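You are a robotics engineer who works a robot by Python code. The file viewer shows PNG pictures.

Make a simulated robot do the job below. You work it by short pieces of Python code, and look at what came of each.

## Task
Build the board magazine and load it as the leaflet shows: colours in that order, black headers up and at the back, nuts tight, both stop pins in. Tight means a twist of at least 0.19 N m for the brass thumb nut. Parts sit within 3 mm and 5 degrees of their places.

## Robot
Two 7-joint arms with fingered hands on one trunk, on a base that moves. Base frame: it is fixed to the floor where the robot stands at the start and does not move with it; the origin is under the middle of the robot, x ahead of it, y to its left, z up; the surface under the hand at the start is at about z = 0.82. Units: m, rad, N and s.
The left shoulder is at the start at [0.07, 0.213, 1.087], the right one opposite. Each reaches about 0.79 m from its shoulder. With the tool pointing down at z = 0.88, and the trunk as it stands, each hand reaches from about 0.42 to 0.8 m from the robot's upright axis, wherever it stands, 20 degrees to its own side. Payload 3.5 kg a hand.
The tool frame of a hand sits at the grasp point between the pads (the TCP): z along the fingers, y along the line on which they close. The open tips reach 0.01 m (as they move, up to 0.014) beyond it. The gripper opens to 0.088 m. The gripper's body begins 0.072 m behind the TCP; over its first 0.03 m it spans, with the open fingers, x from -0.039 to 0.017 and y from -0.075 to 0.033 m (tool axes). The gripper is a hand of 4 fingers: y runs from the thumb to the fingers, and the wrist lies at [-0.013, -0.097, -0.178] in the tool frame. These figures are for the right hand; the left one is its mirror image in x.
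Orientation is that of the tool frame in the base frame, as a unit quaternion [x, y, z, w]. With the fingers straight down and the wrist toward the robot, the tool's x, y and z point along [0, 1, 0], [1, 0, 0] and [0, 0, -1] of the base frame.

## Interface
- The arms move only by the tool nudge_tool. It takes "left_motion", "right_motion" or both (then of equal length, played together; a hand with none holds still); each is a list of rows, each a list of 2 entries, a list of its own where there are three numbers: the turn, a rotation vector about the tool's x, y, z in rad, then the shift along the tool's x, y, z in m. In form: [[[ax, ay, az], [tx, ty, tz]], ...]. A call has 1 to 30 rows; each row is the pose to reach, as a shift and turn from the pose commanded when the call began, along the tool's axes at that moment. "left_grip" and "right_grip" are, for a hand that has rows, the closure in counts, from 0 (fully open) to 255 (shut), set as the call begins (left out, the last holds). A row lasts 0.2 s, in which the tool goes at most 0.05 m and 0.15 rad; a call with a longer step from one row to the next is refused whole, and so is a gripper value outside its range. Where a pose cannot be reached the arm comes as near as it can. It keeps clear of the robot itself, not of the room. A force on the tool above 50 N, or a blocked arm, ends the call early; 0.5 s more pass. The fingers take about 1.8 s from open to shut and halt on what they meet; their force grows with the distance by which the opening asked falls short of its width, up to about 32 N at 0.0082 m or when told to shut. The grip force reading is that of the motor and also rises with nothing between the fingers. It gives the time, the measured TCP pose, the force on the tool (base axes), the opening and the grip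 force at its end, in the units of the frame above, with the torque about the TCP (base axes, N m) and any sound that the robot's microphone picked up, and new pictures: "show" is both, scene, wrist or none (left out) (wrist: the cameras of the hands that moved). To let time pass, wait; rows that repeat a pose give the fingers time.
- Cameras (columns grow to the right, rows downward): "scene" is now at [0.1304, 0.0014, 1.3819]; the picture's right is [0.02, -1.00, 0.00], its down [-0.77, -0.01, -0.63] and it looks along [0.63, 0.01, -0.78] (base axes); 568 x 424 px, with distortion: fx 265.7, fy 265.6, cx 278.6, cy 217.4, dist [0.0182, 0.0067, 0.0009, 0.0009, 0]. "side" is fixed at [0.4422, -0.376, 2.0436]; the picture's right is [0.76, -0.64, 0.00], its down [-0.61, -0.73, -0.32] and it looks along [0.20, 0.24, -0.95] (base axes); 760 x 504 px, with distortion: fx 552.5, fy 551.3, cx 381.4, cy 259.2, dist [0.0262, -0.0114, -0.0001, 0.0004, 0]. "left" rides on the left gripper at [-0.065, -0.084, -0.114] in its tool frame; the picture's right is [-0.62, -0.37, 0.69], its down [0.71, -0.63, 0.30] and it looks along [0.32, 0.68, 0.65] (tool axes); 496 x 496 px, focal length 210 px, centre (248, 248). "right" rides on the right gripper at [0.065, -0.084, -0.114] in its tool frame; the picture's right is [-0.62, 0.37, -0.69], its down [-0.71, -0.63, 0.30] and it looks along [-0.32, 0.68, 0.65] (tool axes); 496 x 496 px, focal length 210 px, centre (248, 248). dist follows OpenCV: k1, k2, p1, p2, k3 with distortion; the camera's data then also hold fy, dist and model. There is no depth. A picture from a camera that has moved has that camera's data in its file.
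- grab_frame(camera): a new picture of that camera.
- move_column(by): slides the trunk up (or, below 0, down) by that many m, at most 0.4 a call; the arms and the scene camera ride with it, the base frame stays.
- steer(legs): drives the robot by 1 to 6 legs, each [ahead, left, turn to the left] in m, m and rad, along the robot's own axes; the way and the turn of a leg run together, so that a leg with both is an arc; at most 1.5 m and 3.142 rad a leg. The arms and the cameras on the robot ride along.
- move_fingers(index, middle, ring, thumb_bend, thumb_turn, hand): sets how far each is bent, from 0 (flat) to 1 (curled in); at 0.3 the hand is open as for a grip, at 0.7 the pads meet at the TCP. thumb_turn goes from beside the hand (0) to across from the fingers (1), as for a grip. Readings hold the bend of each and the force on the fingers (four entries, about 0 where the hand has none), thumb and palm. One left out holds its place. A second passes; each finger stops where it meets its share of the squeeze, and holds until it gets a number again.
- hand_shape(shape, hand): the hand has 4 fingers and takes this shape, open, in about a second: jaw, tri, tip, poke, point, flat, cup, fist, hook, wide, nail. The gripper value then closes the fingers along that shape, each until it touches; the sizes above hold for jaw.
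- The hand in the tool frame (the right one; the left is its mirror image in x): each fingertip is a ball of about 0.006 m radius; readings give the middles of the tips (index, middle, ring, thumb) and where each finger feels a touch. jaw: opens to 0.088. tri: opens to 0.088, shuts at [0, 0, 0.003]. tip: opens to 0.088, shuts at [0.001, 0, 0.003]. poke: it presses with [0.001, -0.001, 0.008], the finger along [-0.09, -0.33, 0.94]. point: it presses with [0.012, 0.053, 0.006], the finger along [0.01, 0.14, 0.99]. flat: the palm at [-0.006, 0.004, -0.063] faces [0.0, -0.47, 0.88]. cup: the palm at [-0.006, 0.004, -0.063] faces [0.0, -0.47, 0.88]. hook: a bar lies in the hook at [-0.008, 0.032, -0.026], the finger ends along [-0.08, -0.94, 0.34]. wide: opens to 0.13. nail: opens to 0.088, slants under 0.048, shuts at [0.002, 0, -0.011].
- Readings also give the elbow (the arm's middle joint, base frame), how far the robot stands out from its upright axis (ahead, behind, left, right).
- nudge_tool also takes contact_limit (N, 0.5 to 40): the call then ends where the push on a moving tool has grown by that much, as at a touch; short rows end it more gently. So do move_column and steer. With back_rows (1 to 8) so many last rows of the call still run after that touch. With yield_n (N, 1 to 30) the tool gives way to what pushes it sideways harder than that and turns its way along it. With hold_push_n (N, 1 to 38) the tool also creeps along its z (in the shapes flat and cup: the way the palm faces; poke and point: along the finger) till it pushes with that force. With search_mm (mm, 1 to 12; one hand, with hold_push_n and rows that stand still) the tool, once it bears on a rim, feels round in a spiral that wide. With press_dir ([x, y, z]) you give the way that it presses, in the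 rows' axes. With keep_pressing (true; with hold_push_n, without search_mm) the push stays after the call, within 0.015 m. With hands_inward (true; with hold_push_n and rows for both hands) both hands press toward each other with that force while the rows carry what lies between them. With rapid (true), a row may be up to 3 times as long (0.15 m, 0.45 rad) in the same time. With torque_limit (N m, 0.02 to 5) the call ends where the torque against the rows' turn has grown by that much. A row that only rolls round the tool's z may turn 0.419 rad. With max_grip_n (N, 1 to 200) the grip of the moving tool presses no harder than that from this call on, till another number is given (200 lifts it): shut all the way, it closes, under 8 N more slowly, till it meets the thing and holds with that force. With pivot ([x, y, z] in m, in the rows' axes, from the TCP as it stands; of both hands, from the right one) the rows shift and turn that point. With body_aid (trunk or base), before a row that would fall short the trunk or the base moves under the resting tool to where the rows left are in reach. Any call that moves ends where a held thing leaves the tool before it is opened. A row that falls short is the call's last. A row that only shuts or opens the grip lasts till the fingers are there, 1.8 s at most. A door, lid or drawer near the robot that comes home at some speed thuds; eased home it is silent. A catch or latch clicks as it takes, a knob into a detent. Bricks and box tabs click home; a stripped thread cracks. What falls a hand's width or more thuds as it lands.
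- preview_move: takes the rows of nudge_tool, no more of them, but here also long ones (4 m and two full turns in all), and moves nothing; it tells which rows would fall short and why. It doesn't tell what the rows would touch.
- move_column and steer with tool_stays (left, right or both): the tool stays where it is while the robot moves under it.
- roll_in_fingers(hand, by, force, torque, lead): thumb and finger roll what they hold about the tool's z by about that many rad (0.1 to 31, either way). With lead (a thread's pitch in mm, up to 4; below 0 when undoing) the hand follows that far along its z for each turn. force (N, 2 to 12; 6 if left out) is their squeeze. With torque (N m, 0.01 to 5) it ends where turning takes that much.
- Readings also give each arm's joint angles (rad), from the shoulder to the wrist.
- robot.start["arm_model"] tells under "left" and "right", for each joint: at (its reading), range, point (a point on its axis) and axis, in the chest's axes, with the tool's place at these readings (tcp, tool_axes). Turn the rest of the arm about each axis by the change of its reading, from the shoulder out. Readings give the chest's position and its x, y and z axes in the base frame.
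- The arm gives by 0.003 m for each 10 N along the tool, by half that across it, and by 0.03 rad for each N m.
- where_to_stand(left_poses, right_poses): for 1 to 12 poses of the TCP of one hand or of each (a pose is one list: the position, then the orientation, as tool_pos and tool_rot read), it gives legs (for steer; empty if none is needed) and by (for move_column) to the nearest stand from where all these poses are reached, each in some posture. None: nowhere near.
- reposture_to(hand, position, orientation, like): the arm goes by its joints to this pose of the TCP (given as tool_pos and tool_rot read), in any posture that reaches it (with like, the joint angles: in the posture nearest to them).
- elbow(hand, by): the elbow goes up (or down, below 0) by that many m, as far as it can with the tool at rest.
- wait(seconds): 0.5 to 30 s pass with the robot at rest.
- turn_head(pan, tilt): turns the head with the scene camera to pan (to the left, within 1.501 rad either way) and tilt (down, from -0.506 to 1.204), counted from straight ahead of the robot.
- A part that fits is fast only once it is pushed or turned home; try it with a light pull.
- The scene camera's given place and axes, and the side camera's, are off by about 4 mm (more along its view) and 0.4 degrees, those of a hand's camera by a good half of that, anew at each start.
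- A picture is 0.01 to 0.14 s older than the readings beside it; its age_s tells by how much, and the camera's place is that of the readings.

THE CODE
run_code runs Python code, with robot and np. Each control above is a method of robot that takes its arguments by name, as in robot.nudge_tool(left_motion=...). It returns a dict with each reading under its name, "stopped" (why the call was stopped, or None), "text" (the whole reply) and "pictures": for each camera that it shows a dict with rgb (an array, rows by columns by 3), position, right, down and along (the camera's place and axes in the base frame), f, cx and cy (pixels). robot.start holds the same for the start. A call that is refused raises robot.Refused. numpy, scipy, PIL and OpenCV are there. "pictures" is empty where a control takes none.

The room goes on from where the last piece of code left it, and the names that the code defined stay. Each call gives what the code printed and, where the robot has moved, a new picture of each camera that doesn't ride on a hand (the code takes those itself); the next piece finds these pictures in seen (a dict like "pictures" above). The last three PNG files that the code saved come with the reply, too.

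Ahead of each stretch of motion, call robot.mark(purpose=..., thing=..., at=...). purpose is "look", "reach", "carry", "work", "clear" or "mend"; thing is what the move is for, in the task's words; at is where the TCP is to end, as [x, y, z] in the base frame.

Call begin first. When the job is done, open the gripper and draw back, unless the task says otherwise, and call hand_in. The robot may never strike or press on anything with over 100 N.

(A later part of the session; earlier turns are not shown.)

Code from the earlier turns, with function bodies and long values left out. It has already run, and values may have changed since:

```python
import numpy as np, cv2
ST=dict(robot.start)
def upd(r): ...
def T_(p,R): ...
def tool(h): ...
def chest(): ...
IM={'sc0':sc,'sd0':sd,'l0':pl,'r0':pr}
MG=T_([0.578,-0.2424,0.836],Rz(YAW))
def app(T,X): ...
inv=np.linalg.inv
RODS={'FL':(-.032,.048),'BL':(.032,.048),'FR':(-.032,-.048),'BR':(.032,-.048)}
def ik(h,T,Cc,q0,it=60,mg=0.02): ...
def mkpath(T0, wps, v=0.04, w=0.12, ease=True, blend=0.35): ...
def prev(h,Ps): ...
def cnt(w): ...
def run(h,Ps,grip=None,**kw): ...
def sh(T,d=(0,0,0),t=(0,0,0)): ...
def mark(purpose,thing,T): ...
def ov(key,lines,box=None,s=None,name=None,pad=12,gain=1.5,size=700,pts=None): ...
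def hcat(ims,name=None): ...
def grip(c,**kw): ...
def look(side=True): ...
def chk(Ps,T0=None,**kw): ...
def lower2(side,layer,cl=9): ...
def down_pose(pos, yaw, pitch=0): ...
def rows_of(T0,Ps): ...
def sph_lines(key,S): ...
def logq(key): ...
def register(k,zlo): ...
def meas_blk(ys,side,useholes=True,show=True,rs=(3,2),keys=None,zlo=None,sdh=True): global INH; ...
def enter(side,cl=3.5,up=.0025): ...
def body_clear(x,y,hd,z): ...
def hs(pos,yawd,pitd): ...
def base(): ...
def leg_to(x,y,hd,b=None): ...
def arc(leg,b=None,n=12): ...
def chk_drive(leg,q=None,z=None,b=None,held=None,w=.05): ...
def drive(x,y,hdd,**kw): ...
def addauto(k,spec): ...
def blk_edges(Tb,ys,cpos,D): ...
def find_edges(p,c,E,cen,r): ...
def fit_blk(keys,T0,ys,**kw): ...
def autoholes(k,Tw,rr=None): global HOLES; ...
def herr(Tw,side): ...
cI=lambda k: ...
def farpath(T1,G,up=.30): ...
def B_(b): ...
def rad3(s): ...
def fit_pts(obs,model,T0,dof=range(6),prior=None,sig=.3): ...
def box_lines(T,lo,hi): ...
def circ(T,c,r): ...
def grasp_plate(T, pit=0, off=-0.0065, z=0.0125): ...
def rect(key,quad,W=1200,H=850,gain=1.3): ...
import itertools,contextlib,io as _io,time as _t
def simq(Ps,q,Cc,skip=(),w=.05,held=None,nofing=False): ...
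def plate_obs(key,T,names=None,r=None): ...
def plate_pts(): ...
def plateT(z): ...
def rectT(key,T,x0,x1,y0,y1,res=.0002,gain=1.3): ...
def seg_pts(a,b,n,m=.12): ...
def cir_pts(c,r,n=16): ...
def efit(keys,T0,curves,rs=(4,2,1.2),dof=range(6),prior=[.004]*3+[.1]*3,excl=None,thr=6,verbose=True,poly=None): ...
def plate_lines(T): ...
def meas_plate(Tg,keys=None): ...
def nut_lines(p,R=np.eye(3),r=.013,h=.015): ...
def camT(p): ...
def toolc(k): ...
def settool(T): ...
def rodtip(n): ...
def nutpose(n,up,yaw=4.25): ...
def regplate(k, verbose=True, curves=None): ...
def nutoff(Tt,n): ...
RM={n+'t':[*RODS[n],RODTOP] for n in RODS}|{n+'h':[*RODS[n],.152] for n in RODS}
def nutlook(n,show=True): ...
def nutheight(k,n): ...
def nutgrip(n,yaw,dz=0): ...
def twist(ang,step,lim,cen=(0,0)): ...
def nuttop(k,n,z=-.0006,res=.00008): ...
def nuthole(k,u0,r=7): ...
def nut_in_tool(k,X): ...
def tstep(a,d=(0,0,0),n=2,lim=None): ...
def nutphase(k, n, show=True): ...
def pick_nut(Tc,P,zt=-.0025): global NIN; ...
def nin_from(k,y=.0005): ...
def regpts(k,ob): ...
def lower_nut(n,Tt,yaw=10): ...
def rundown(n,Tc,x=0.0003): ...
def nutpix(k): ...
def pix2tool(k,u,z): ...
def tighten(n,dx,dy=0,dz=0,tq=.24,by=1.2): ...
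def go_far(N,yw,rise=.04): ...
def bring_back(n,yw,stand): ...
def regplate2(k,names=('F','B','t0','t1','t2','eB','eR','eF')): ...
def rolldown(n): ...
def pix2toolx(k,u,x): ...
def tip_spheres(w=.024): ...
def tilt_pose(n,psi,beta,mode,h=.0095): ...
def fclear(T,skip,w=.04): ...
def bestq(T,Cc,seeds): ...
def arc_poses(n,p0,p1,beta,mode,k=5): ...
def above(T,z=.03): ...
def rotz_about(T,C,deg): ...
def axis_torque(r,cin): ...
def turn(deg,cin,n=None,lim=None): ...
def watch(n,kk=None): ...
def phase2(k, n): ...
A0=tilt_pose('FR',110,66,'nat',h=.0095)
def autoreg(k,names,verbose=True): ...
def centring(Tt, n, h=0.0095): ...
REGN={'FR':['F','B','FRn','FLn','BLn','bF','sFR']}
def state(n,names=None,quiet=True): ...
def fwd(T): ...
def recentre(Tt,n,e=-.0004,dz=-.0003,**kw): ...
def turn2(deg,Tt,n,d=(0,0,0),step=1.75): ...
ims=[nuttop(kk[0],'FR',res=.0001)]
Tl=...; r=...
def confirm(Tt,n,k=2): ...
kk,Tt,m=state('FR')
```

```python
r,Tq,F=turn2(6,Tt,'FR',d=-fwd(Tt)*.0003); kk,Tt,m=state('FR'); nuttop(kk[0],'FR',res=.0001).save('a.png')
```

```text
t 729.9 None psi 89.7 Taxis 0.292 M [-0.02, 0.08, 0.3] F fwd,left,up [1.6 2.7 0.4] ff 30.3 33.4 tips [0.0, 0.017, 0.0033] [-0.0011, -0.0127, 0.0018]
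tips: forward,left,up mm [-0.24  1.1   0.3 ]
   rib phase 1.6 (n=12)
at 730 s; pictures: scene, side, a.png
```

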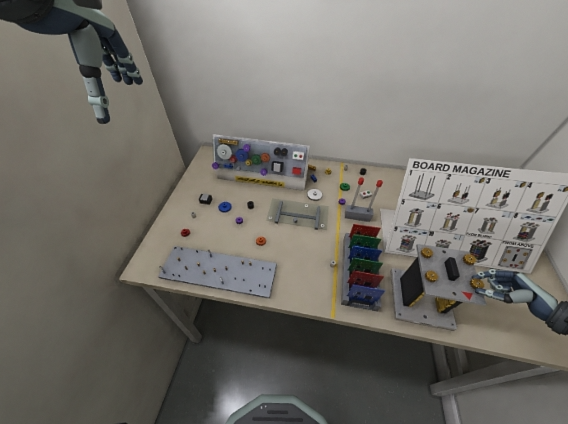

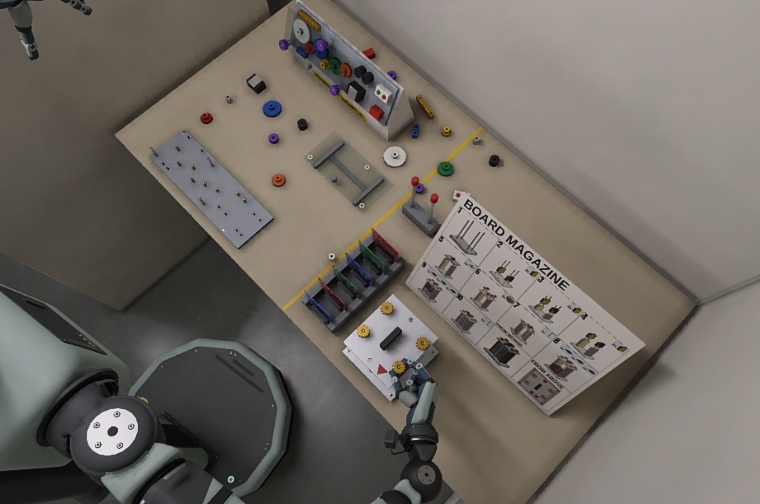

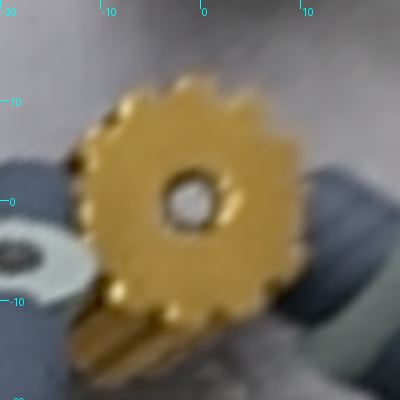

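```python
settool(Tt); q=np.array(ST['right_joint angles'])
for p0 in(112,118,124):
    A0=tilt_pose('BR',p0,64,'nat'); T0=tool('right'); back=-fwd(T0)
    Ps=mkpath(T0,[sh(T0,back*.012+[0,0,.016]),sh(A0,-fwd(A0)*.014+[0,0,.018]),sh(A0,(0,0,.0005))],v=.012,w=.1)
    q1=chk(Ps,w=.036,skip=('plate','nutFR','rodFR','nutBR','rodBR','stackR'),nofing=True); print(min(fclear(T,(),.036) for T in Ps),[fclear(tilt_pose('BR',p,64,'nat'),('nutBR',),.024) for p in(p0,90,70,62)])
    for d in(15,30,45,56):
        q1,e=ik('right',tilt_pose('BR',p0-d,64,'nat'),chest(),q1); print('   ',p0-d,q1.round(2),round(e,4))
    prev('right',Ps)
```

```text
30 rows; ik err 0.0002; margin 0.59; q [ 0.97  1.17  1.45  0.67 -0.57 -1.39 -0.29] elbow [ 0.347 -0.377  1.184] 
   [(0.09, 'handle', 'hand', 29), (0.128, 'nutFL', 'hand', 0), (0.128, 'wallR', 'wrist', 20), (0.129, 'nutBL', 'hand', 29), (0.134, 'stackL', 'hand', 0), (0.135, 'leaflet', 'hand', 27)]
(0.001, 'nutBR') [(0.011, 'plate'), (0.014, 'plate'), (0.009, 'nutFR'), (0.004, 'nutFR')]
    97 [ 1.2   1.39  1.09  1.1  -0.58 -0.93 -0.29] 0.0
    82 [ 1.43  1.55  0.91  1.43 -0.44 -0.57 -0.4 ] 0.0
    67 [ 1.45  1.66  0.9   1.68 -0.4  -0.2  -0.44] 0.0
    56 [ 1.45  1.69  0.88  1.83 -0.45  0.08 -0.44] 0.0001
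every row is in reach
30 rows; ik err 0.0002; margin 0.36; q [ 0.97  1.03  1.52  0.43 -0.44 -1.62 -0.4 ] elbow [ 0.37  -0.349  1.168] 
   [(0.091, 'handle', 'hand', 0), (0.125, 'wallR', 'wrist', 20), (0.126, 'nutBL', 'hand', 29), (0.128, 'leaflet', 'hand', 29), (0.128, 'nutFL', 'hand', 0), (0.133, 'stackL', 'hand', 29)]
(-0.0, 'nutBR') [(0.009, 'plate'), (0.014, 'plate'), (0.009, 'nutFR'), (0.004, 'nutFR')]
    103 [ 1.08  1.28  1.18  0.89 -0.75 -1.09 -0.15] 0.0
    88 [ 1.54  1.47  0.72  1.3  -0.56 -0.7  -0.32] 0.0
    73 [ 1.77  1.65  0.63  1.59 -0.34 -0.36 -0.46] 0.0
    62 [ 1.78  1.73  0.64  1.76 -0.33 -0.09 -0.49] 0.0
every row is in reach
33 rows; ik err 0.0083; margin 0.17; q [ 1.1   0.95  1.38  0.3  -0.   -1.75 -0.82] elbow [ 0.392 -0.328  1.175] 
   [(0.091, 'handle', 'hand', 0), (0.123, 'leaflet', 'hand', 29), (0.123, 'nutBL', 'hand', 32), (0.123, 'wallR', 'wrist', 22), (0.128, 'nutFL', 'hand', 0), (0.13, 'stackL', 'hand', 32)]
(-0.001, 'nutBR') [(0.008, 'plate'), (0.014, 'plate'), (0.009, 'nutFR'), (0.004, 'nutFR')]
    109 [ 1.    1.28  1.57  0.88  0.03 -1.28 -0.77] 0.0
    94 [ 0.61  1.46  1.88  1.22 -0.21 -0.89 -0.56] 0.0
    79 [ 0.41  1.58  1.92  1.49 -0.44 -0.49 -0.4 ] 0.0
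    68 [ 0.36  1.64  1.88  1.66 -0.53 -0.2  -0.37] 0.0001
right hand would fall short: row 9, 10, 11 (row 9: the arm would meet the robot's body; short by 0.006 m and 0.035 rad; the last pose is in reach with the trunk moved by -0.05 m; with body_aid the robot looks for a place from which the rows are in reach)
at 730 s; pictures: scene, side
```

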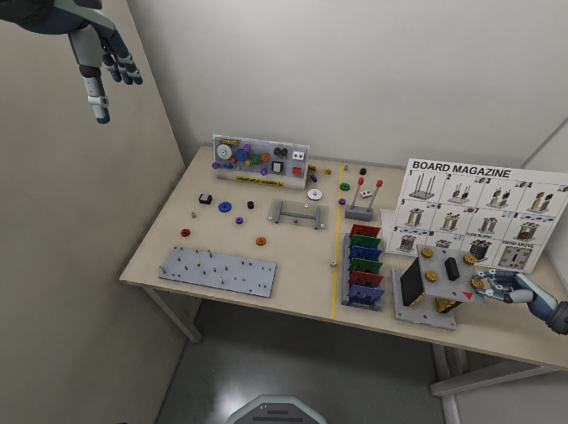

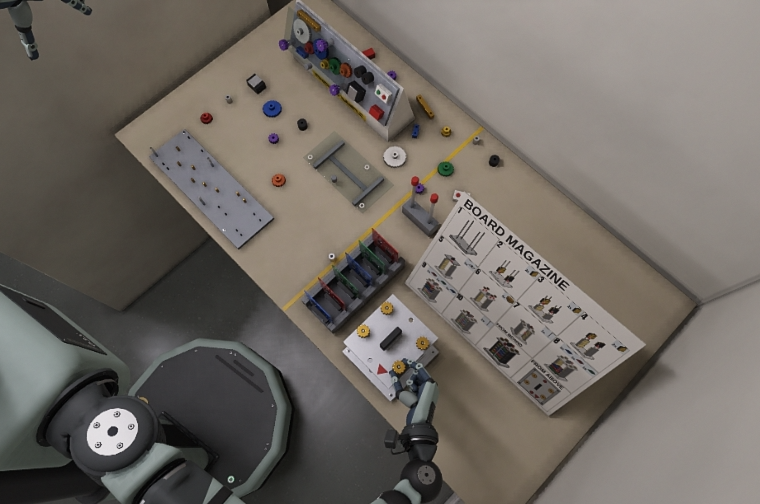

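```python
mark('clear','brass thumb nut',sh(tool('right'),(0,0,.016)))
grip(cnt(.038)); settool(Tt)
A0=tilt_pose('BR',110,65,'nat'); A0=sh(A0,-fwd(A0)*.0005); T0=tool('right')
Ps=mkpath(T0,[sh(T0,-fwd(T0)*.012+[0,0,.018]),sh(A0,-fwd(A0)*.014+[0,0,.02]),sh(A0,-fwd(A0)*.003+[0,0,.005]),A0],v=.012,w=.1)
mark('reach','brass thumb nut',A0)
run('right',Ps+[A0])
kk=look(); Tc=toolc(kk[0])
L=[circ(T_(rodtip(n)-[0,0,.0006],np.eye(3)),(0,0,0),.003) for n in RODS]+plate_lines(plateT(.144))+[circ(T_(app(MG,RM[n]),np.eye(3)),(0,0,0),.003) for n in('bF','sFR','sBR')]
ov(kk[0],L,box=(60,200,330,450),s=3,name='a.png')
```

```text
t 731.4 stopped: None | pos [0.5491, -0.2971, 0.9989] F [-0.6, -0.2, 0.1] M [0.02, 0.05, -0.01] w 0.0396 ff 0.0
  q [1.255, 1.674, 1.012, 1.508, -0.492, -0.742, -0.464] elbow [0.2347, -0.4399, 1.2564] chest [0.0564, 0.039, 1.267] fingers [0.1, 0.0, 0.1, 0.0, 0.0, 0.1]
  extra {'left_mean force': [-0.1, 0.26, -0.25], 'right_mean force': [-1.34, -0.04, -0.15], "right joints allow a turn about the tool's z of": [1.571, 0.0]}
t 734.0 stopped: None | pos [0.6164, -0.2951, 0.9997] F [0.4, 0.0, 0.6] M [0.0, -0.03, -0.01] w 0.0396 ff 0.0
  q [0.922, 1.185, 1.489, 0.691, -0.627, -1.358, -0.229] elbow [0.3409, -0.3781, 1.1826] chest [0.0587, 0.0391, 1.2672] fingers [0.0, 0.0, 0.1, 0.0, 0.0, 0.1]
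  extra {"right joints allow a turn about the tool's z of": [0.0, -0.175]}
  err mm [ 2.0974 -2.9099  0.9963] deg [ 0.1784 -0.1932 -0.2499]
r119 box (60, 200, 330, 450) s 3
at 734 s; pictures: scene, side, a.png
```

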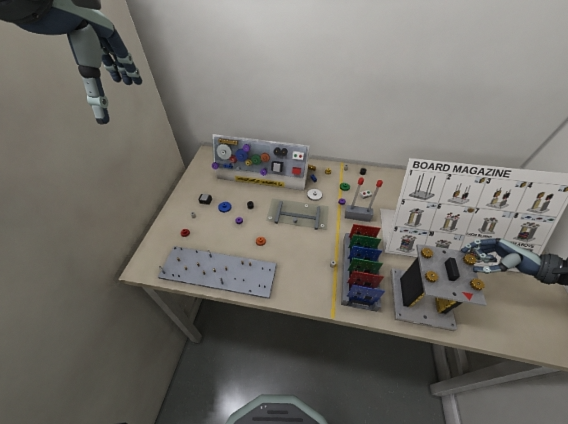

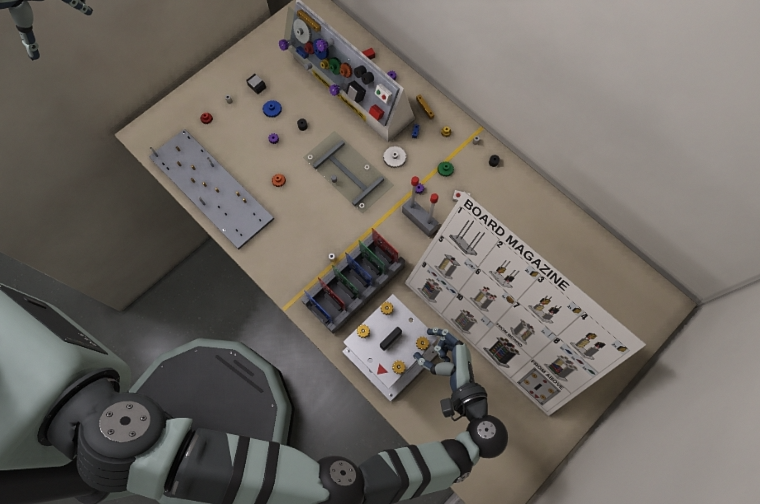

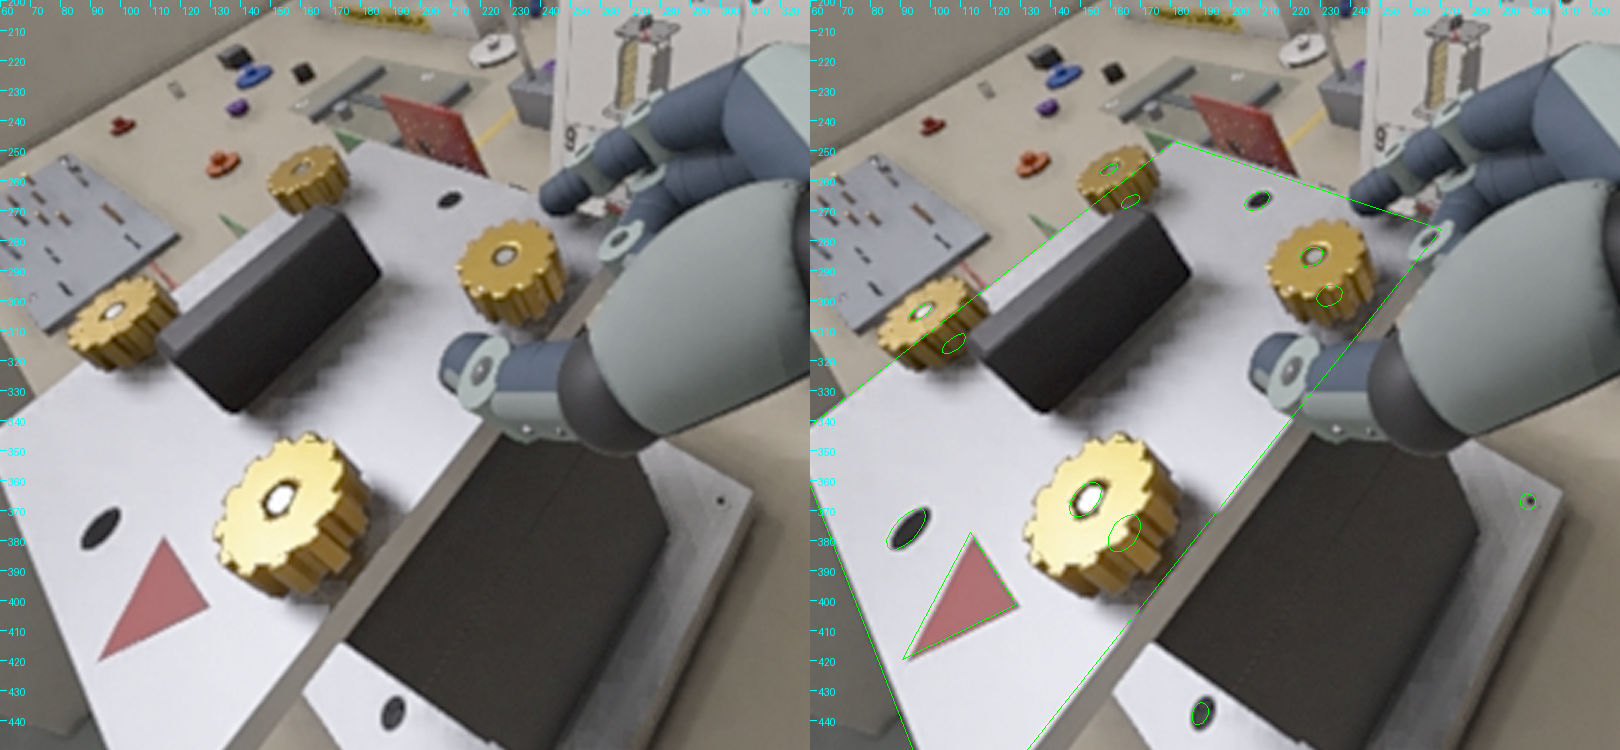

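```python
REGN['BR']=['F','B','BRn','FRn','FLn','BLn','bF','sBR']
Tt=autoreg(kk[0],REGN['BR'])
recentre(Tt,'BR',e=-.0004,grip=cnt(.032))
kk,Tt,m=state('BR')
def stroke(n,steps,target=.255,grab=True):
    global kk,Tt,m
    if grab: r=grip(255); kk,Tt,m=state(n)
    ims=[nuttop(kk[0],n,res=.00012)]; Tl=0; F=np.zeros(3); ok=False
    for d in steps:
        f=fwd(Tt); r,Tq,F=turn2(d,Tt,n,d=f*np.clip((F@f)/6000,-.0007,.0007)*0,step=2); kk,Tt,m=state(n); ims.append(nuttop(kk[0],n,res=.00012))
        if Tq>target: ok=True; break
        if r['stopped'] or Tq<Tl-.07 or abs(m@fwd(Tt))>.002: print('slip?'); break
        Tl=max(Tl,Tq)
    hcat(ims,'a.png'); return ok
if abs(m@fwd(Tt)+.0004)<.0009 and abs(m[2])<.0012:
    mark('work','brass thumb nut',Tt); stroke('BR',(14,10,8))
```

```text
res px {'r119F': (-0.3, -0.2), 'r119B': (0.1, 0.0), 'r119BRn': (0.0, 0.0), 'r119FRn': (0.1, -0.2), 'r119FLn': (-0.1, 0.4), 'r119BLn': (0.1, 0.1), 'r119bF': (-0.0, -0.1), 'r119sBR': (-0.0, 0.1)} sd [0.23 0.32 0.28 1.71 1.51 1.83]
pos mm [ 0.75 -0.6   0.09] rot deg [ 0.03 -0.09 -0.02]
tips: forward,left,up mm [-2.17 -1.81 -0.97]
t 735.0 stopped: None | pos [0.6126, -0.2931, 0.9977] F [-1.1, -0.6, 0.1] M [-0.05, -0.02, 0.03] w 0.0328 ff 0.1
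  q [0.932, 1.203, 1.461, 0.724, -0.644, -1.335, -0.22] elbow [0.3387, -0.3847, 1.1861] chest [0.0586, 0.0391, 1.2672] fingers [0.0, 0.0, 0.0, 0.0, 0.1, 0.0]
  extra {"right joints allow a turn about the tool's z of": [0.0, -0.175]}
  err mm [-1.4829 -0.8756 -1.0535] deg [-0.1493 -0.0404  0.0551]
tips: forward,left,up mm [-0.35  0.26  0.11]
   rib phase 4.2 (n=11)
t 736.1 stopped: None | pos [0.6125, -0.2928, 0.9976] F [-0.8, 0.4, 0.5] M [0.02, 0.02, -0.02] w 0.0185 ff 31.6
  q [0.932, 1.203, 1.461, 0.724, -0.644, -1.335, -0.22] elbow [0.3387, -0.3847, 1.1861] chest [0.0587, 0.0392, 1.2672] fingers [26.2, 0.0, 0.1, 0.0, 26.7, 0.0]
  extra {'left_mean force': [0.01, 0.04, -0.2], 'right_mean force': [0.11, -0.05, 0.17], 'right_touch': [[-0.0002, 0.013, 0.0035], None, None, [0.0002, -0.0106, 0.0021]], "right joints allow a turn about the tool's z of": [0.0, -0.175]}
tips: forward,left,up mm [-0.16  0.2   0.13]
   rib phase 3.7 (n=11)
t 738.1 None psi 95.8 Taxis 0.034 M [0.0, 0.02, 0.04] F fwd,left,up [0.7 2.6 0.1] ff 28.9 31.6 tips [-0.0005, 0.0156, 0.0035] [0.0001, -0.0136, 0.0017]
tips: forward,left,up mm [0.12 0.56 0.43]
   rib phase 29.9 (n=12)
t 739.6 None psi 85.7 Taxis 0.056 M [0.01, -0.01, 0.06] F fwd,left,up [ 0.5  1.3 -0.4] ff 29.8 31.5 tips [-0.0005, 0.0156, 0.0035] [-0.0003, -0.0125, 0.0016]
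tips: forward,left,up mm [0.1  0.92 0.09]
   rib phase 20.2 (n=12)
t 740.9 None psi 77.5 Taxis 0.103 M [0.01, 0.05, 0.11] F fwd,left,up [ 0.5  2.6 -0.3] ff 29.7 32.0 tips [-0.0005, 0.0156, 0.0035] [-0.0012, -0.0134, 0.0021]
tips: forward,left,up mm [0.17 0.99 0.67]
   rib phase 14.0 (n=12)
at 741 s; pictures: scene, side, a.png
```

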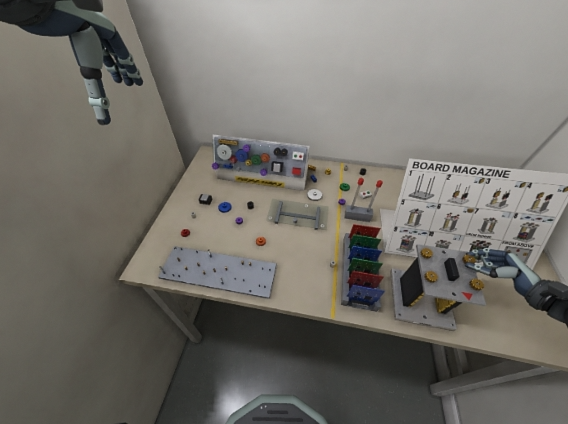

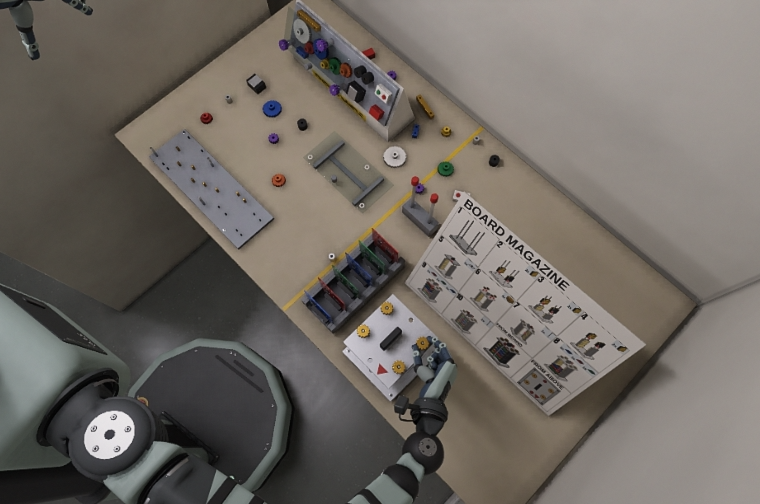

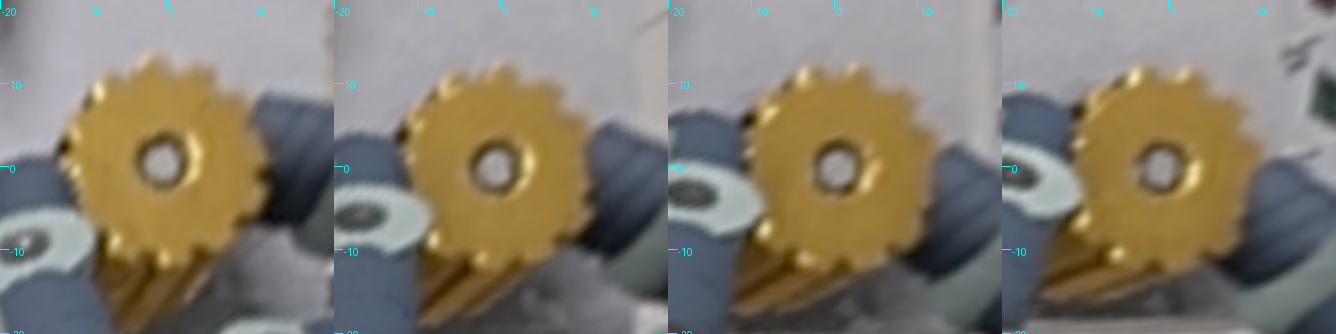

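```python
import inspect
kk,Tt,m=state('BR')
from PIL import Image
Image.fromarray(IM[kk[0]]['rgb']).resize((992,992)).save('a.png')
Image.fromarray(IM[kk[1]]['rgb']).save('b.png'); Image.fromarray(IM[kk[2]]['rgb']).save('c.png')
print(kk, ST.get('right_joints', None)); print([k for k in ST.keys()])
```

```text
tips: forward,left,up mm [0.17 0.99 0.66]
   rib phase 13.9 (n=12)
('r125', 'sd125', 'sc125') None
['stopped', 'text', 'time', 'left_tool_pos', 'left_tool_rot', 'left_wrist_force', 'left_wrist_torque', 'left_gripper_width', 'left_finger_force', 'left_shape', 'left_bend', 'left_finger forces', 'left_fingertips', 'left_joint angles', 'left_elbow', 'right_tool_pos', 'right_tool_rot', 'right_wrist_force', 'right_wrist_torque', 'right_gripper_width', 'right_finger_force', 'right_shape', 'right_bend', 'right_finger forces', 'right_fingertips', 'right_joint angles', 'right_elbow', 'trunk travel left (down, up)', 'robot x, y, heading', 'stands out', 'chest position', 'chest axes', 'head pan, tilt', 'pictures', 'arm_model', "right joints allow a turn about the tool's z of", 'left_mean force', 'right_mean force', 'right_touch', 'stopped in row 11 (right hand)', 'stopped in row 5 (right hand)', 'stopped in row 6 (right hand)', 'fingers rolled', 'strokes', 'stopped in row 10 (right hand)', 'stopped in row 9 (right hand)', 'stopped in row 4 (right hand)']
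at 741 s; pictures: a.png, b.png, c.png
```

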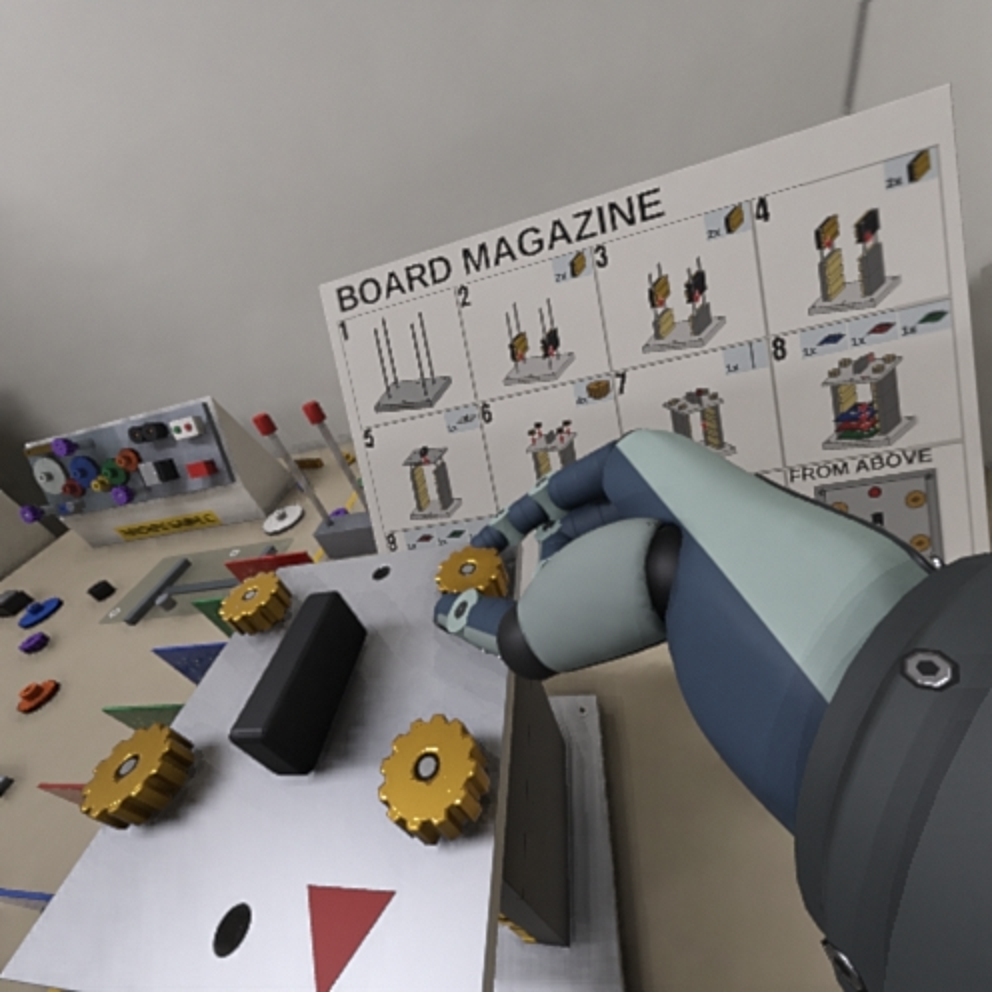

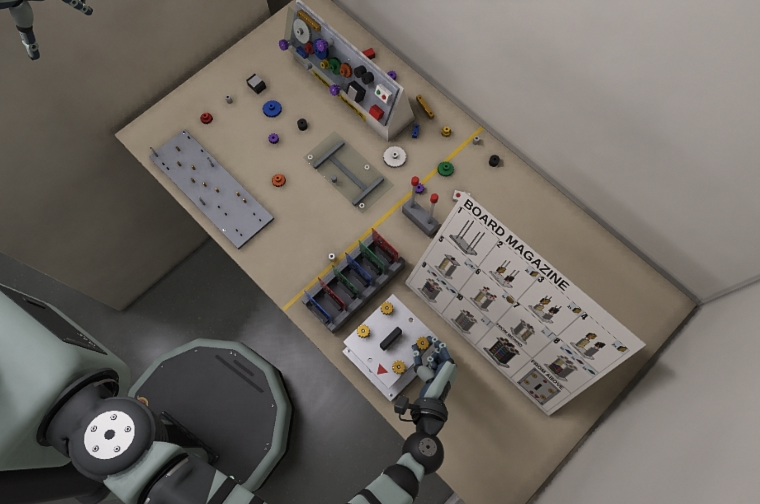

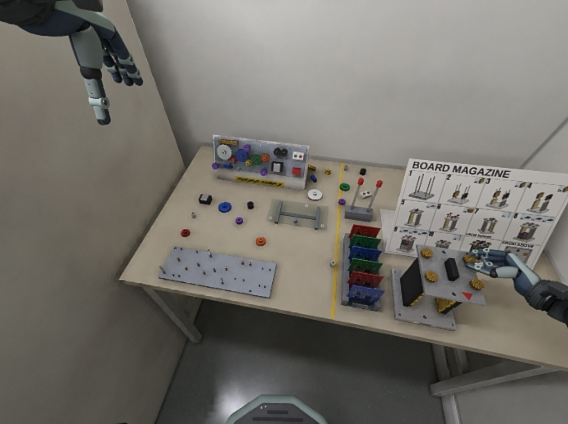

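```python
for psi in (77,70,65,60,55):
    T=tilt_pose('BR',psi,65,'nat'); print(psi,fclear(T,('nutBR',),.025),fclear(T,('nutBR',),.034)); chk([T],skip=('plate','nutBR'),nofing=True)
for psi in (110,115,120):
    T=tilt_pose('BR',psi,65,'nat'); print(psi,fclear(T,('nutBR',),.025),fclear(T,('nutBR',),.034)); chk([T],skip=('plate','nutBR'),nofing=True)
print(ST['right_fingertips'],ST['right_joint angles'])
```

```text
77 (0.011, 'nutFR') (0.009, 'nutFR')
3 rows; ik err 0.0000; margin 0.98; q [ 1.36  1.59  0.96  1.51 -0.46 -0.45 -0.4 ] elbow [ 0.259 -0.436  1.248] 
   [(0.028, 'nutFR', 'hand', 1), (0.039, 'rodFR', 'hand', 0), (0.046, 'stackR', 'hand', 2), (0.047, 'rodBR', 'hand', 2), (0.075, 'handle', 'hand', 2)]
70 (0.009, 'nutFR') (0.007, 'nutFR')
3 rows; ik err 0.0000; margin 0.89; q [ 1.36  1.63  0.96  1.63 -0.45 -0.28 -0.41] elbow [ 0.246 -0.44   1.251] 
   [(0.022, 'nutFR', 'hand', 2), (0.032, 'rodFR', 'hand', 2), (0.043, 'stackR', 'hand', 2), (0.047, 'rodBR', 'hand', 2), (0.07, 'handle', 'hand', 2)]
65 (0.006, 'nutFR') (0.006, 'nutFR')
3 rows; ik err 0.0000; margin 0.81; q [ 1.35  1.66  0.96  1.7  -0.46 -0.16 -0.42] elbow [ 0.24  -0.441  1.252] 
   [(0.019, 'nutFR', 'hand', 2), (0.028, 'rodFR', 'hand', 2), (0.041, 'stackR', 'hand', 2), (0.047, 'rodBR', 'hand', 2), (0.066, 'handle', 'hand', 2)]
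60 (0.002, 'nutFR') (0.002, 'nutFR')
3 rows; ik err 0.0000; margin 0.74; q [ 1.35  1.67  0.95  1.77 -0.48 -0.03 -0.42] elbow [ 0.235 -0.442  1.253] 
   [(0.016, 'nutFR', 'hand', 2), (0.024, 'rodFR', 'hand', 2), (0.038, 'stackR', 'hand', 2), (0.047, 'rodBR', 'hand', 2), (0.062, 'handle', 'hand', 2)]
55 (-0.0, 'nutFR') (-0.0, 'nutFR')
3 rows; ik err 0.0000; margin 0.68; q [ 1.35  1.68  0.94  1.83 -0.51  0.1  -0.42] elbow [ 0.233 -0.443  1.253] 
   [(0.013, 'nutFR', 'hand', 2), (0.02, 'rodFR', 'hand', 2), (0.036, 'stackR', 'hand', 2), (0.047, 'rodBR', 'hand', 2), (0.057, 'handle', 'hand', 2)]
110 (0.011, 'plate') (0.011, 'plate')
3 rows; ik err 0.0001; margin 0.56; q [ 0.88  1.13  1.5   0.59 -0.8  -1.39 -0.07] elbow [ 0.348 -0.371  1.17 ] 
   [(0.037, 'nutFR', 'hand', 0), (0.048, 'rodBR', 'hand', 0), (0.049, 'rodFR', 'hand', 0), (0.052, 'stackR', 'hand', 0), (0.083, 'handle', 'hand', 0)]
115 (0.009, 'plate') (0.009, 'plate')
3 rows; ik err 0.0001; margin 0.38; q [ 0.89  1.03  1.61  0.42 -0.66 -1.59 -0.18] elbow [ 0.365 -0.35   1.158] 
   [(0.038, 'nutFR', 'hand', 0), (0.048, 'rodBR', 'hand', 0), (0.05, 'rodFR', 'hand', 0), (0.053, 'stackR', 'hand', 0), (0.083, 'handle', 'hand', 0)]
120 (0.008, 'plate') (0.008, 'plate')
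3 rows; ik err 0.0002; margin 0.17; q [ 0.97  0.92  1.57  0.2  -0.35 -1.77 -0.47] elbow [ 0.389 -0.322  1.154] 
   [(0.04, 'nutFR', 'hand', 0), (0.048, 'rodBR', 'hand', 0), (0.051, 'rodFR', 'hand', 0), (0.053, 'stackR', 'hand', 0), (0.084, 'handle', 'hand', 0)]
[[-0.0005, 0.0156, 0.0035], [-0.0067, -0.0024, -0.0484], [-0.0214, -0.0031, -0.0554], [-0.0012, -0.0134, 0.0021]] [1.356, 1.593, 0.963, 1.51, -0.468, -0.471, -0.4]
at 741 s; pictures: none, as the robot has not moved
```

```python
mark('work','brass thumb nut (rear right)',tilt_pose('BR',66,65,'nat'))
ok=stroke('BR',[11],grab=False); print(ok)
```

```text
t 742.6 None psi 66.7 Taxis 0.177 M [0.01, 0.04, 0.18] F fwd,left,up [0.3 1.9 0.2] ff 29.7 31.7 tips [-0.0005, 0.0156, 0.0035] [-0.0012, -0.0134, 0.0021]
tips: forward,left,up mm [0.46 1.   0.57]
   rib phase 4.6 (n=12)
False
at 743 s; pictures: scene, side, a.png
```

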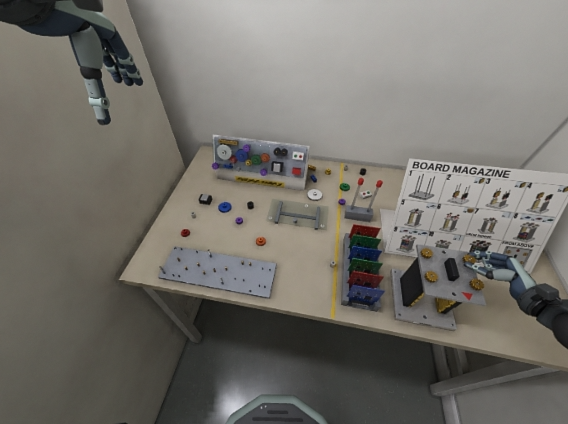

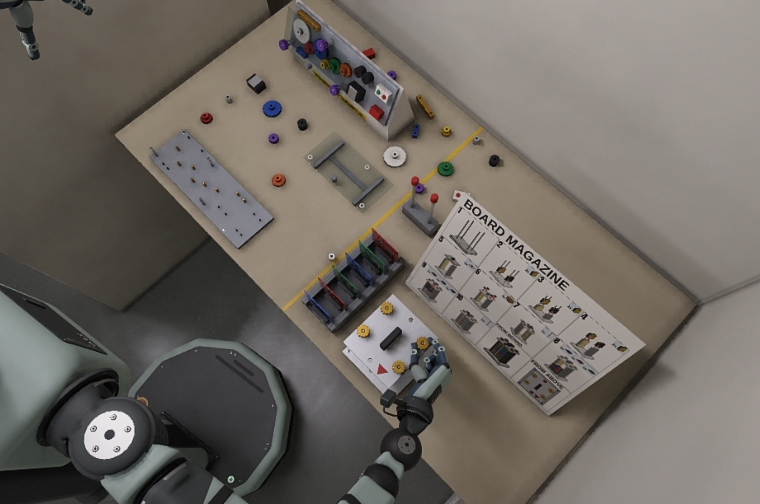

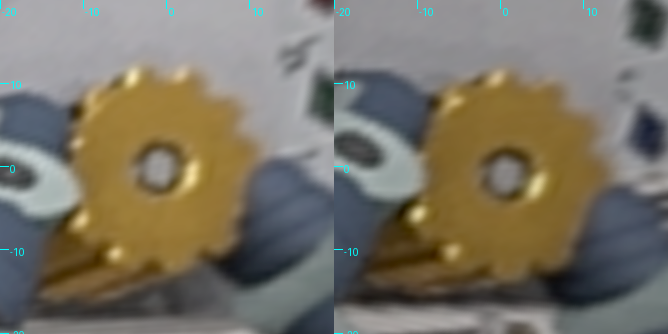

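```python
mark('work','brass thumb nut (rear right)',tilt_pose('BR',104,65,'nat'))
r=grip(cnt(.035))
kk,Tt,m=state('BR')
settool(Tt)
Ps=[sh(tilt_pose('BR',p,65,'nat'),fwd(tilt_pose('BR',p,65,'nat'))*-.0004) for p in np.linspace(66.7,104,10)[1:]]
Ps.append(Ps[-1])
r=run('right',Ps)
kk,Tt,m=state('BR')
Image.fromarray(IM[kk[0]]['rgb']).resize((992,992)).save('a.png')
```

```text
t 744.1 stopped: None | pos [0.6117, -0.2919, 1.0008] F [-0.3, -1.7, 0.1] M [0.02, -0.01, 0.0] w 0.0361 ff 0.0
  q [1.361, 1.663, 0.956, 1.688, -0.466, -0.197, -0.421] elbow [0.2414, -0.4399, 1.2532] chest [0.0576, 0.0381, 1.2687] fingers [0.1, 0.0, 0.0, 0.0, 0.1, 0.0]
  extra {'left_mean force': [0.2, -0.01, -0.12], 'right_mean force': [-0.89, 0.15, -0.75], "right joints allow a turn about the tool's z of": [2.094, -0.698]}
tips: forward,left,up mm [0.54 0.26 1.25]
   rib phase 5.0 (n=12)
t 746.6 stopped: None | pos [0.614, -0.2938, 0.9983] F [0.0, -0.5, 0.2] M [-0.03, 0.01, 0.0] w 0.0351 ff 0.0
  q [1.011, 1.262, 1.257, 0.838, -0.799, -1.141, -0.103] elbow [0.3301, -0.3933, 1.202] chest [0.0579, 0.0381, 1.2687] fingers [0.1, 0.0, 0.0, 0.0, 0.1, 0.0]
  extra {"right joints allow a turn about the tool's z of": [0.0, 0.0]}
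  err mm [-0.0197 -1.6278 -0.4037] deg [-0.2606  0.1237 -0.038 ]
tips: forward,left,up mm [-0.58  0.05 -0.72]
   rib phase 4.9 (n=12)
at 747 s; pictures: scene, side, a.png
```

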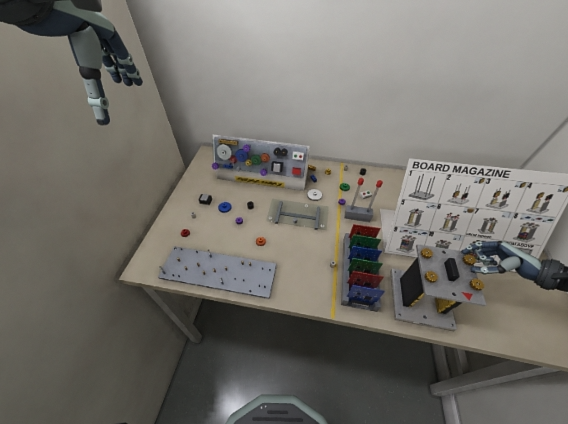

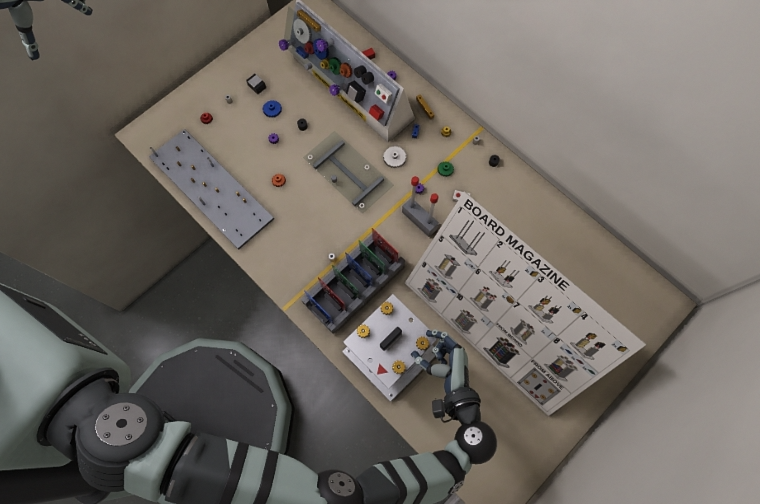

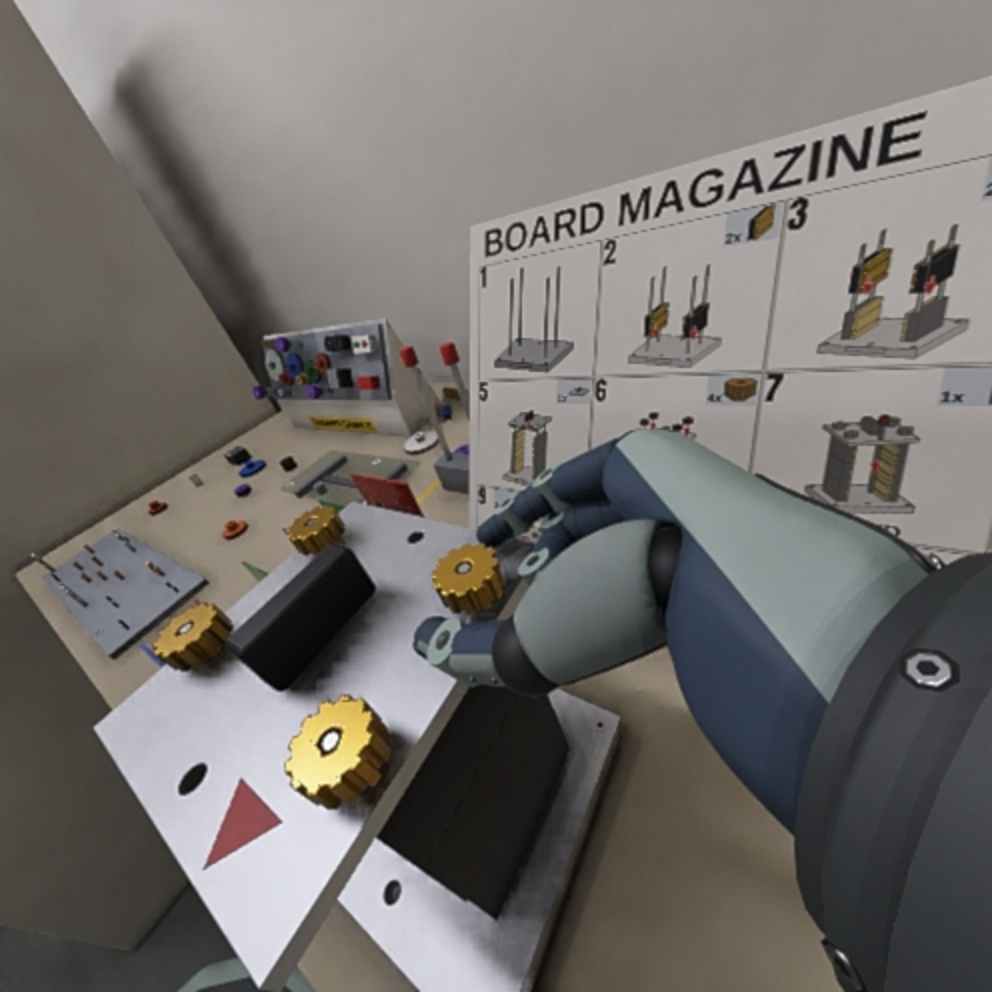

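```python
mark('work','brass thumb nut (rear right)',tilt_pose('BR',70,65,'nat'))
ok=stroke('BR',[18,12,7]); print(ok)
```

```text
t 748.1 stopped: None | pos [0.614, -0.2936, 0.9981] F [-1.4, 1.0, -0.1] M [0.0, -0.03, -0.03] w 0.0151 ff 31.8
  q [1.011, 1.264, 1.255, 0.84, -0.799, -1.138, -0.103] elbow [0.3312, -0.3944, 1.2032] chest [0.0579, 0.0382, 1.2687] fingers [29.1, 0.0, 0.0, 0.0, 30.0, 0.0]
  extra {'left_mean force': [0.02, -0.06, 0.26], 'right_mean force': [0.14, 0.13, 0.21], 'right_touch': [[0.001, 0.0133, 0.0035], None, None, [0.0001, -0.0112, 0.0016]], "right joints allow a turn about the tool's z of": [0.0, 0.0]}
tips: forward,left,up mm [-0.37  0.06 -0.82]
   rib phase 5.8 (n=12)
t 750.6 None psi 86.5 Taxis 0.235 M [0.0, 0.07, 0.24] F fwd,left,up [1.7 2.4 0.6] ff 30.3 32.1 tips [-0.0002, 0.0161, 0.0038] [-0.0007, -0.0134, 0.0012]
tips: forward,left,up mm [ 0.22  1.   -0.38]
   rib phase 28.3 (n=12)
t 752.3 None psi 75.0 Taxis 0.273 M [-0.01, 0.01, 0.28] F fwd,left,up [0.6 1.8 1. ] ff 30.8 33.3 tips [-0.0002, 0.0161, 0.0038] [-0.0012, -0.0132, 0.0019]
tips: forward,left,up mm [-0.01  1.14 -0.55]
   rib phase 18.5 (n=12)
True
at 752 s; pictures: scene, side, a.png
```

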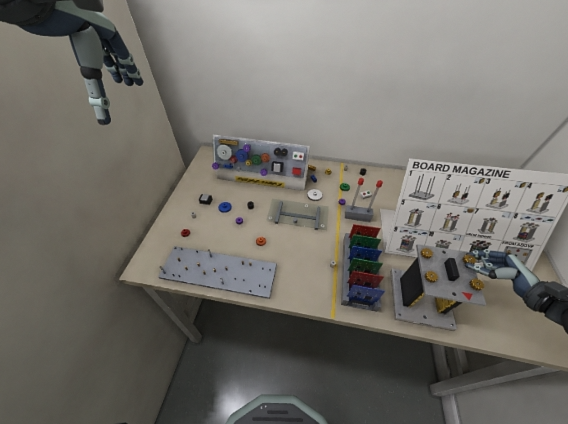

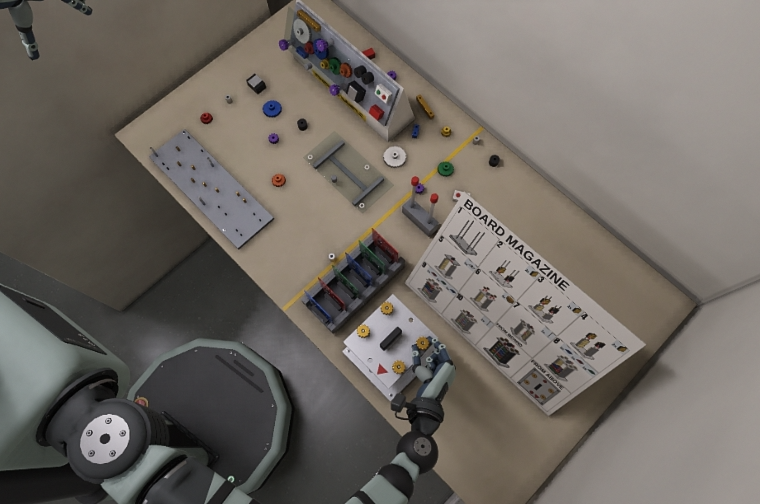

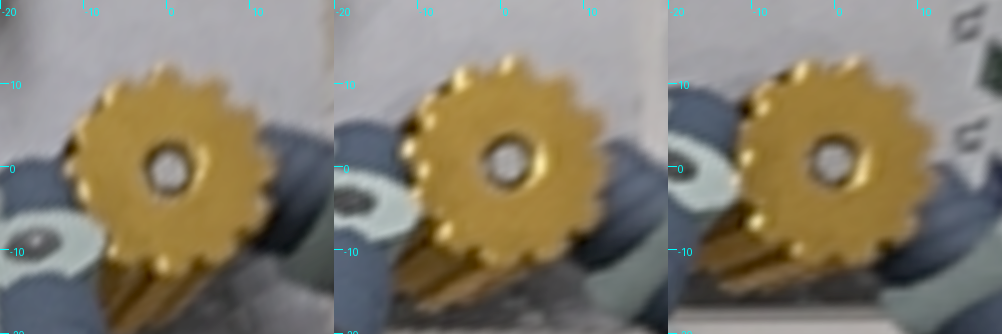

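```python
q0=np.array(ST['right_joint angles']); Cc=chest()
am=robot.start['arm_model']['right']
print([j['range'] for j in am['joints']] if 'joints' in am else am)
print(q0)
```

```text
{'at': [2.96549, 0.29409, 0.3906, 1.68285, 0.60179, -0.6175, -0.3084], 'range': [[-1.15192, 2.96706], [-0.40143, 2.56563], [-2.56563, 2.56563], [0.03491, 2.51327], [-1.46608, 1.46608], [-2.00713, 2.00713], [-3.00197, 3.00197]], 'point': [[0.0675, -0.1456, 0.0003], [0.0675, -0.213, 0.0003], [0.0821, -0.2387, 0.0837], [0.1432, -0.2881, 0.277], [0.3516, -0.2078, 0.2692], [0.4191, -0.2205, 0.2464], [0.4523, -0.2205, 0.2026]], 'axis': [[0.0, -1.0, -0.0001], [0.9849, 0.0, -0.1729], [0.1655, -0.2899, 0.9426], [-0.3287, 0.885, 0.3299], [-0.2685, 0.2473, -0.931], [-0.2417, -0.9529, -0.1834], [0.6048, 0.0, -0.7964]], 'slides': [False, False, False, False, False, False, False], 'tcp': [0.5166, -0.2079, 0.069], 'tool_axes': [[0.0, 1.0, -0.0001], [1.0, 0.0, 0.0037], [0.0037, -0.0001, -1.0]]}
[ 1.482  1.621  0.855  1.56  -0.429 -0.403 -0.412]
at 752 s; pictures: none, as the robot has not moved
```

```python
for n in('FL','BL'):
  for mode in('nat','rev'):
    for beta in(58,65):
        o=[]
        for psi in range(-180,180,15):
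            d,nm=fclear(tilt_pose(n,psi,beta,mode),('nut'+n,),.034)
            if d>.003: o.append(psi)
        print(n,mode,beta,o)
```

```text
FL nat 58 [-135, -120, -105, -90, -75, -60, -45]
FL nat 65 [-105, -90, -75, -60]
FL rev 58 [-180, -165, -150, -135, -120, -105, -90, -75, -60, -45, -30, -15, 0, 15, 30]
FL rev 65 [-120, -105, -90, -75, -60, -45, -30, -15, 0, 15, 30]
BL nat 58 [-180, -165, -150, -135, -120, -105, -90, -75, -60, -45, 165]
BL nat 65 [-180, -165, -135, -120, -105, -90, -75, -60]
BL rev 58 [-180, -165, -150, -135, -120, -105, -90, -75, -60, -45, -30, -15, 0, 150, 165]
BL rev 65 [-180, -165, -150, -135, -120, -105, -90, -75, -60, 0, 150, 165]
at 752 s; pictures: none, as the robot has not moved
```

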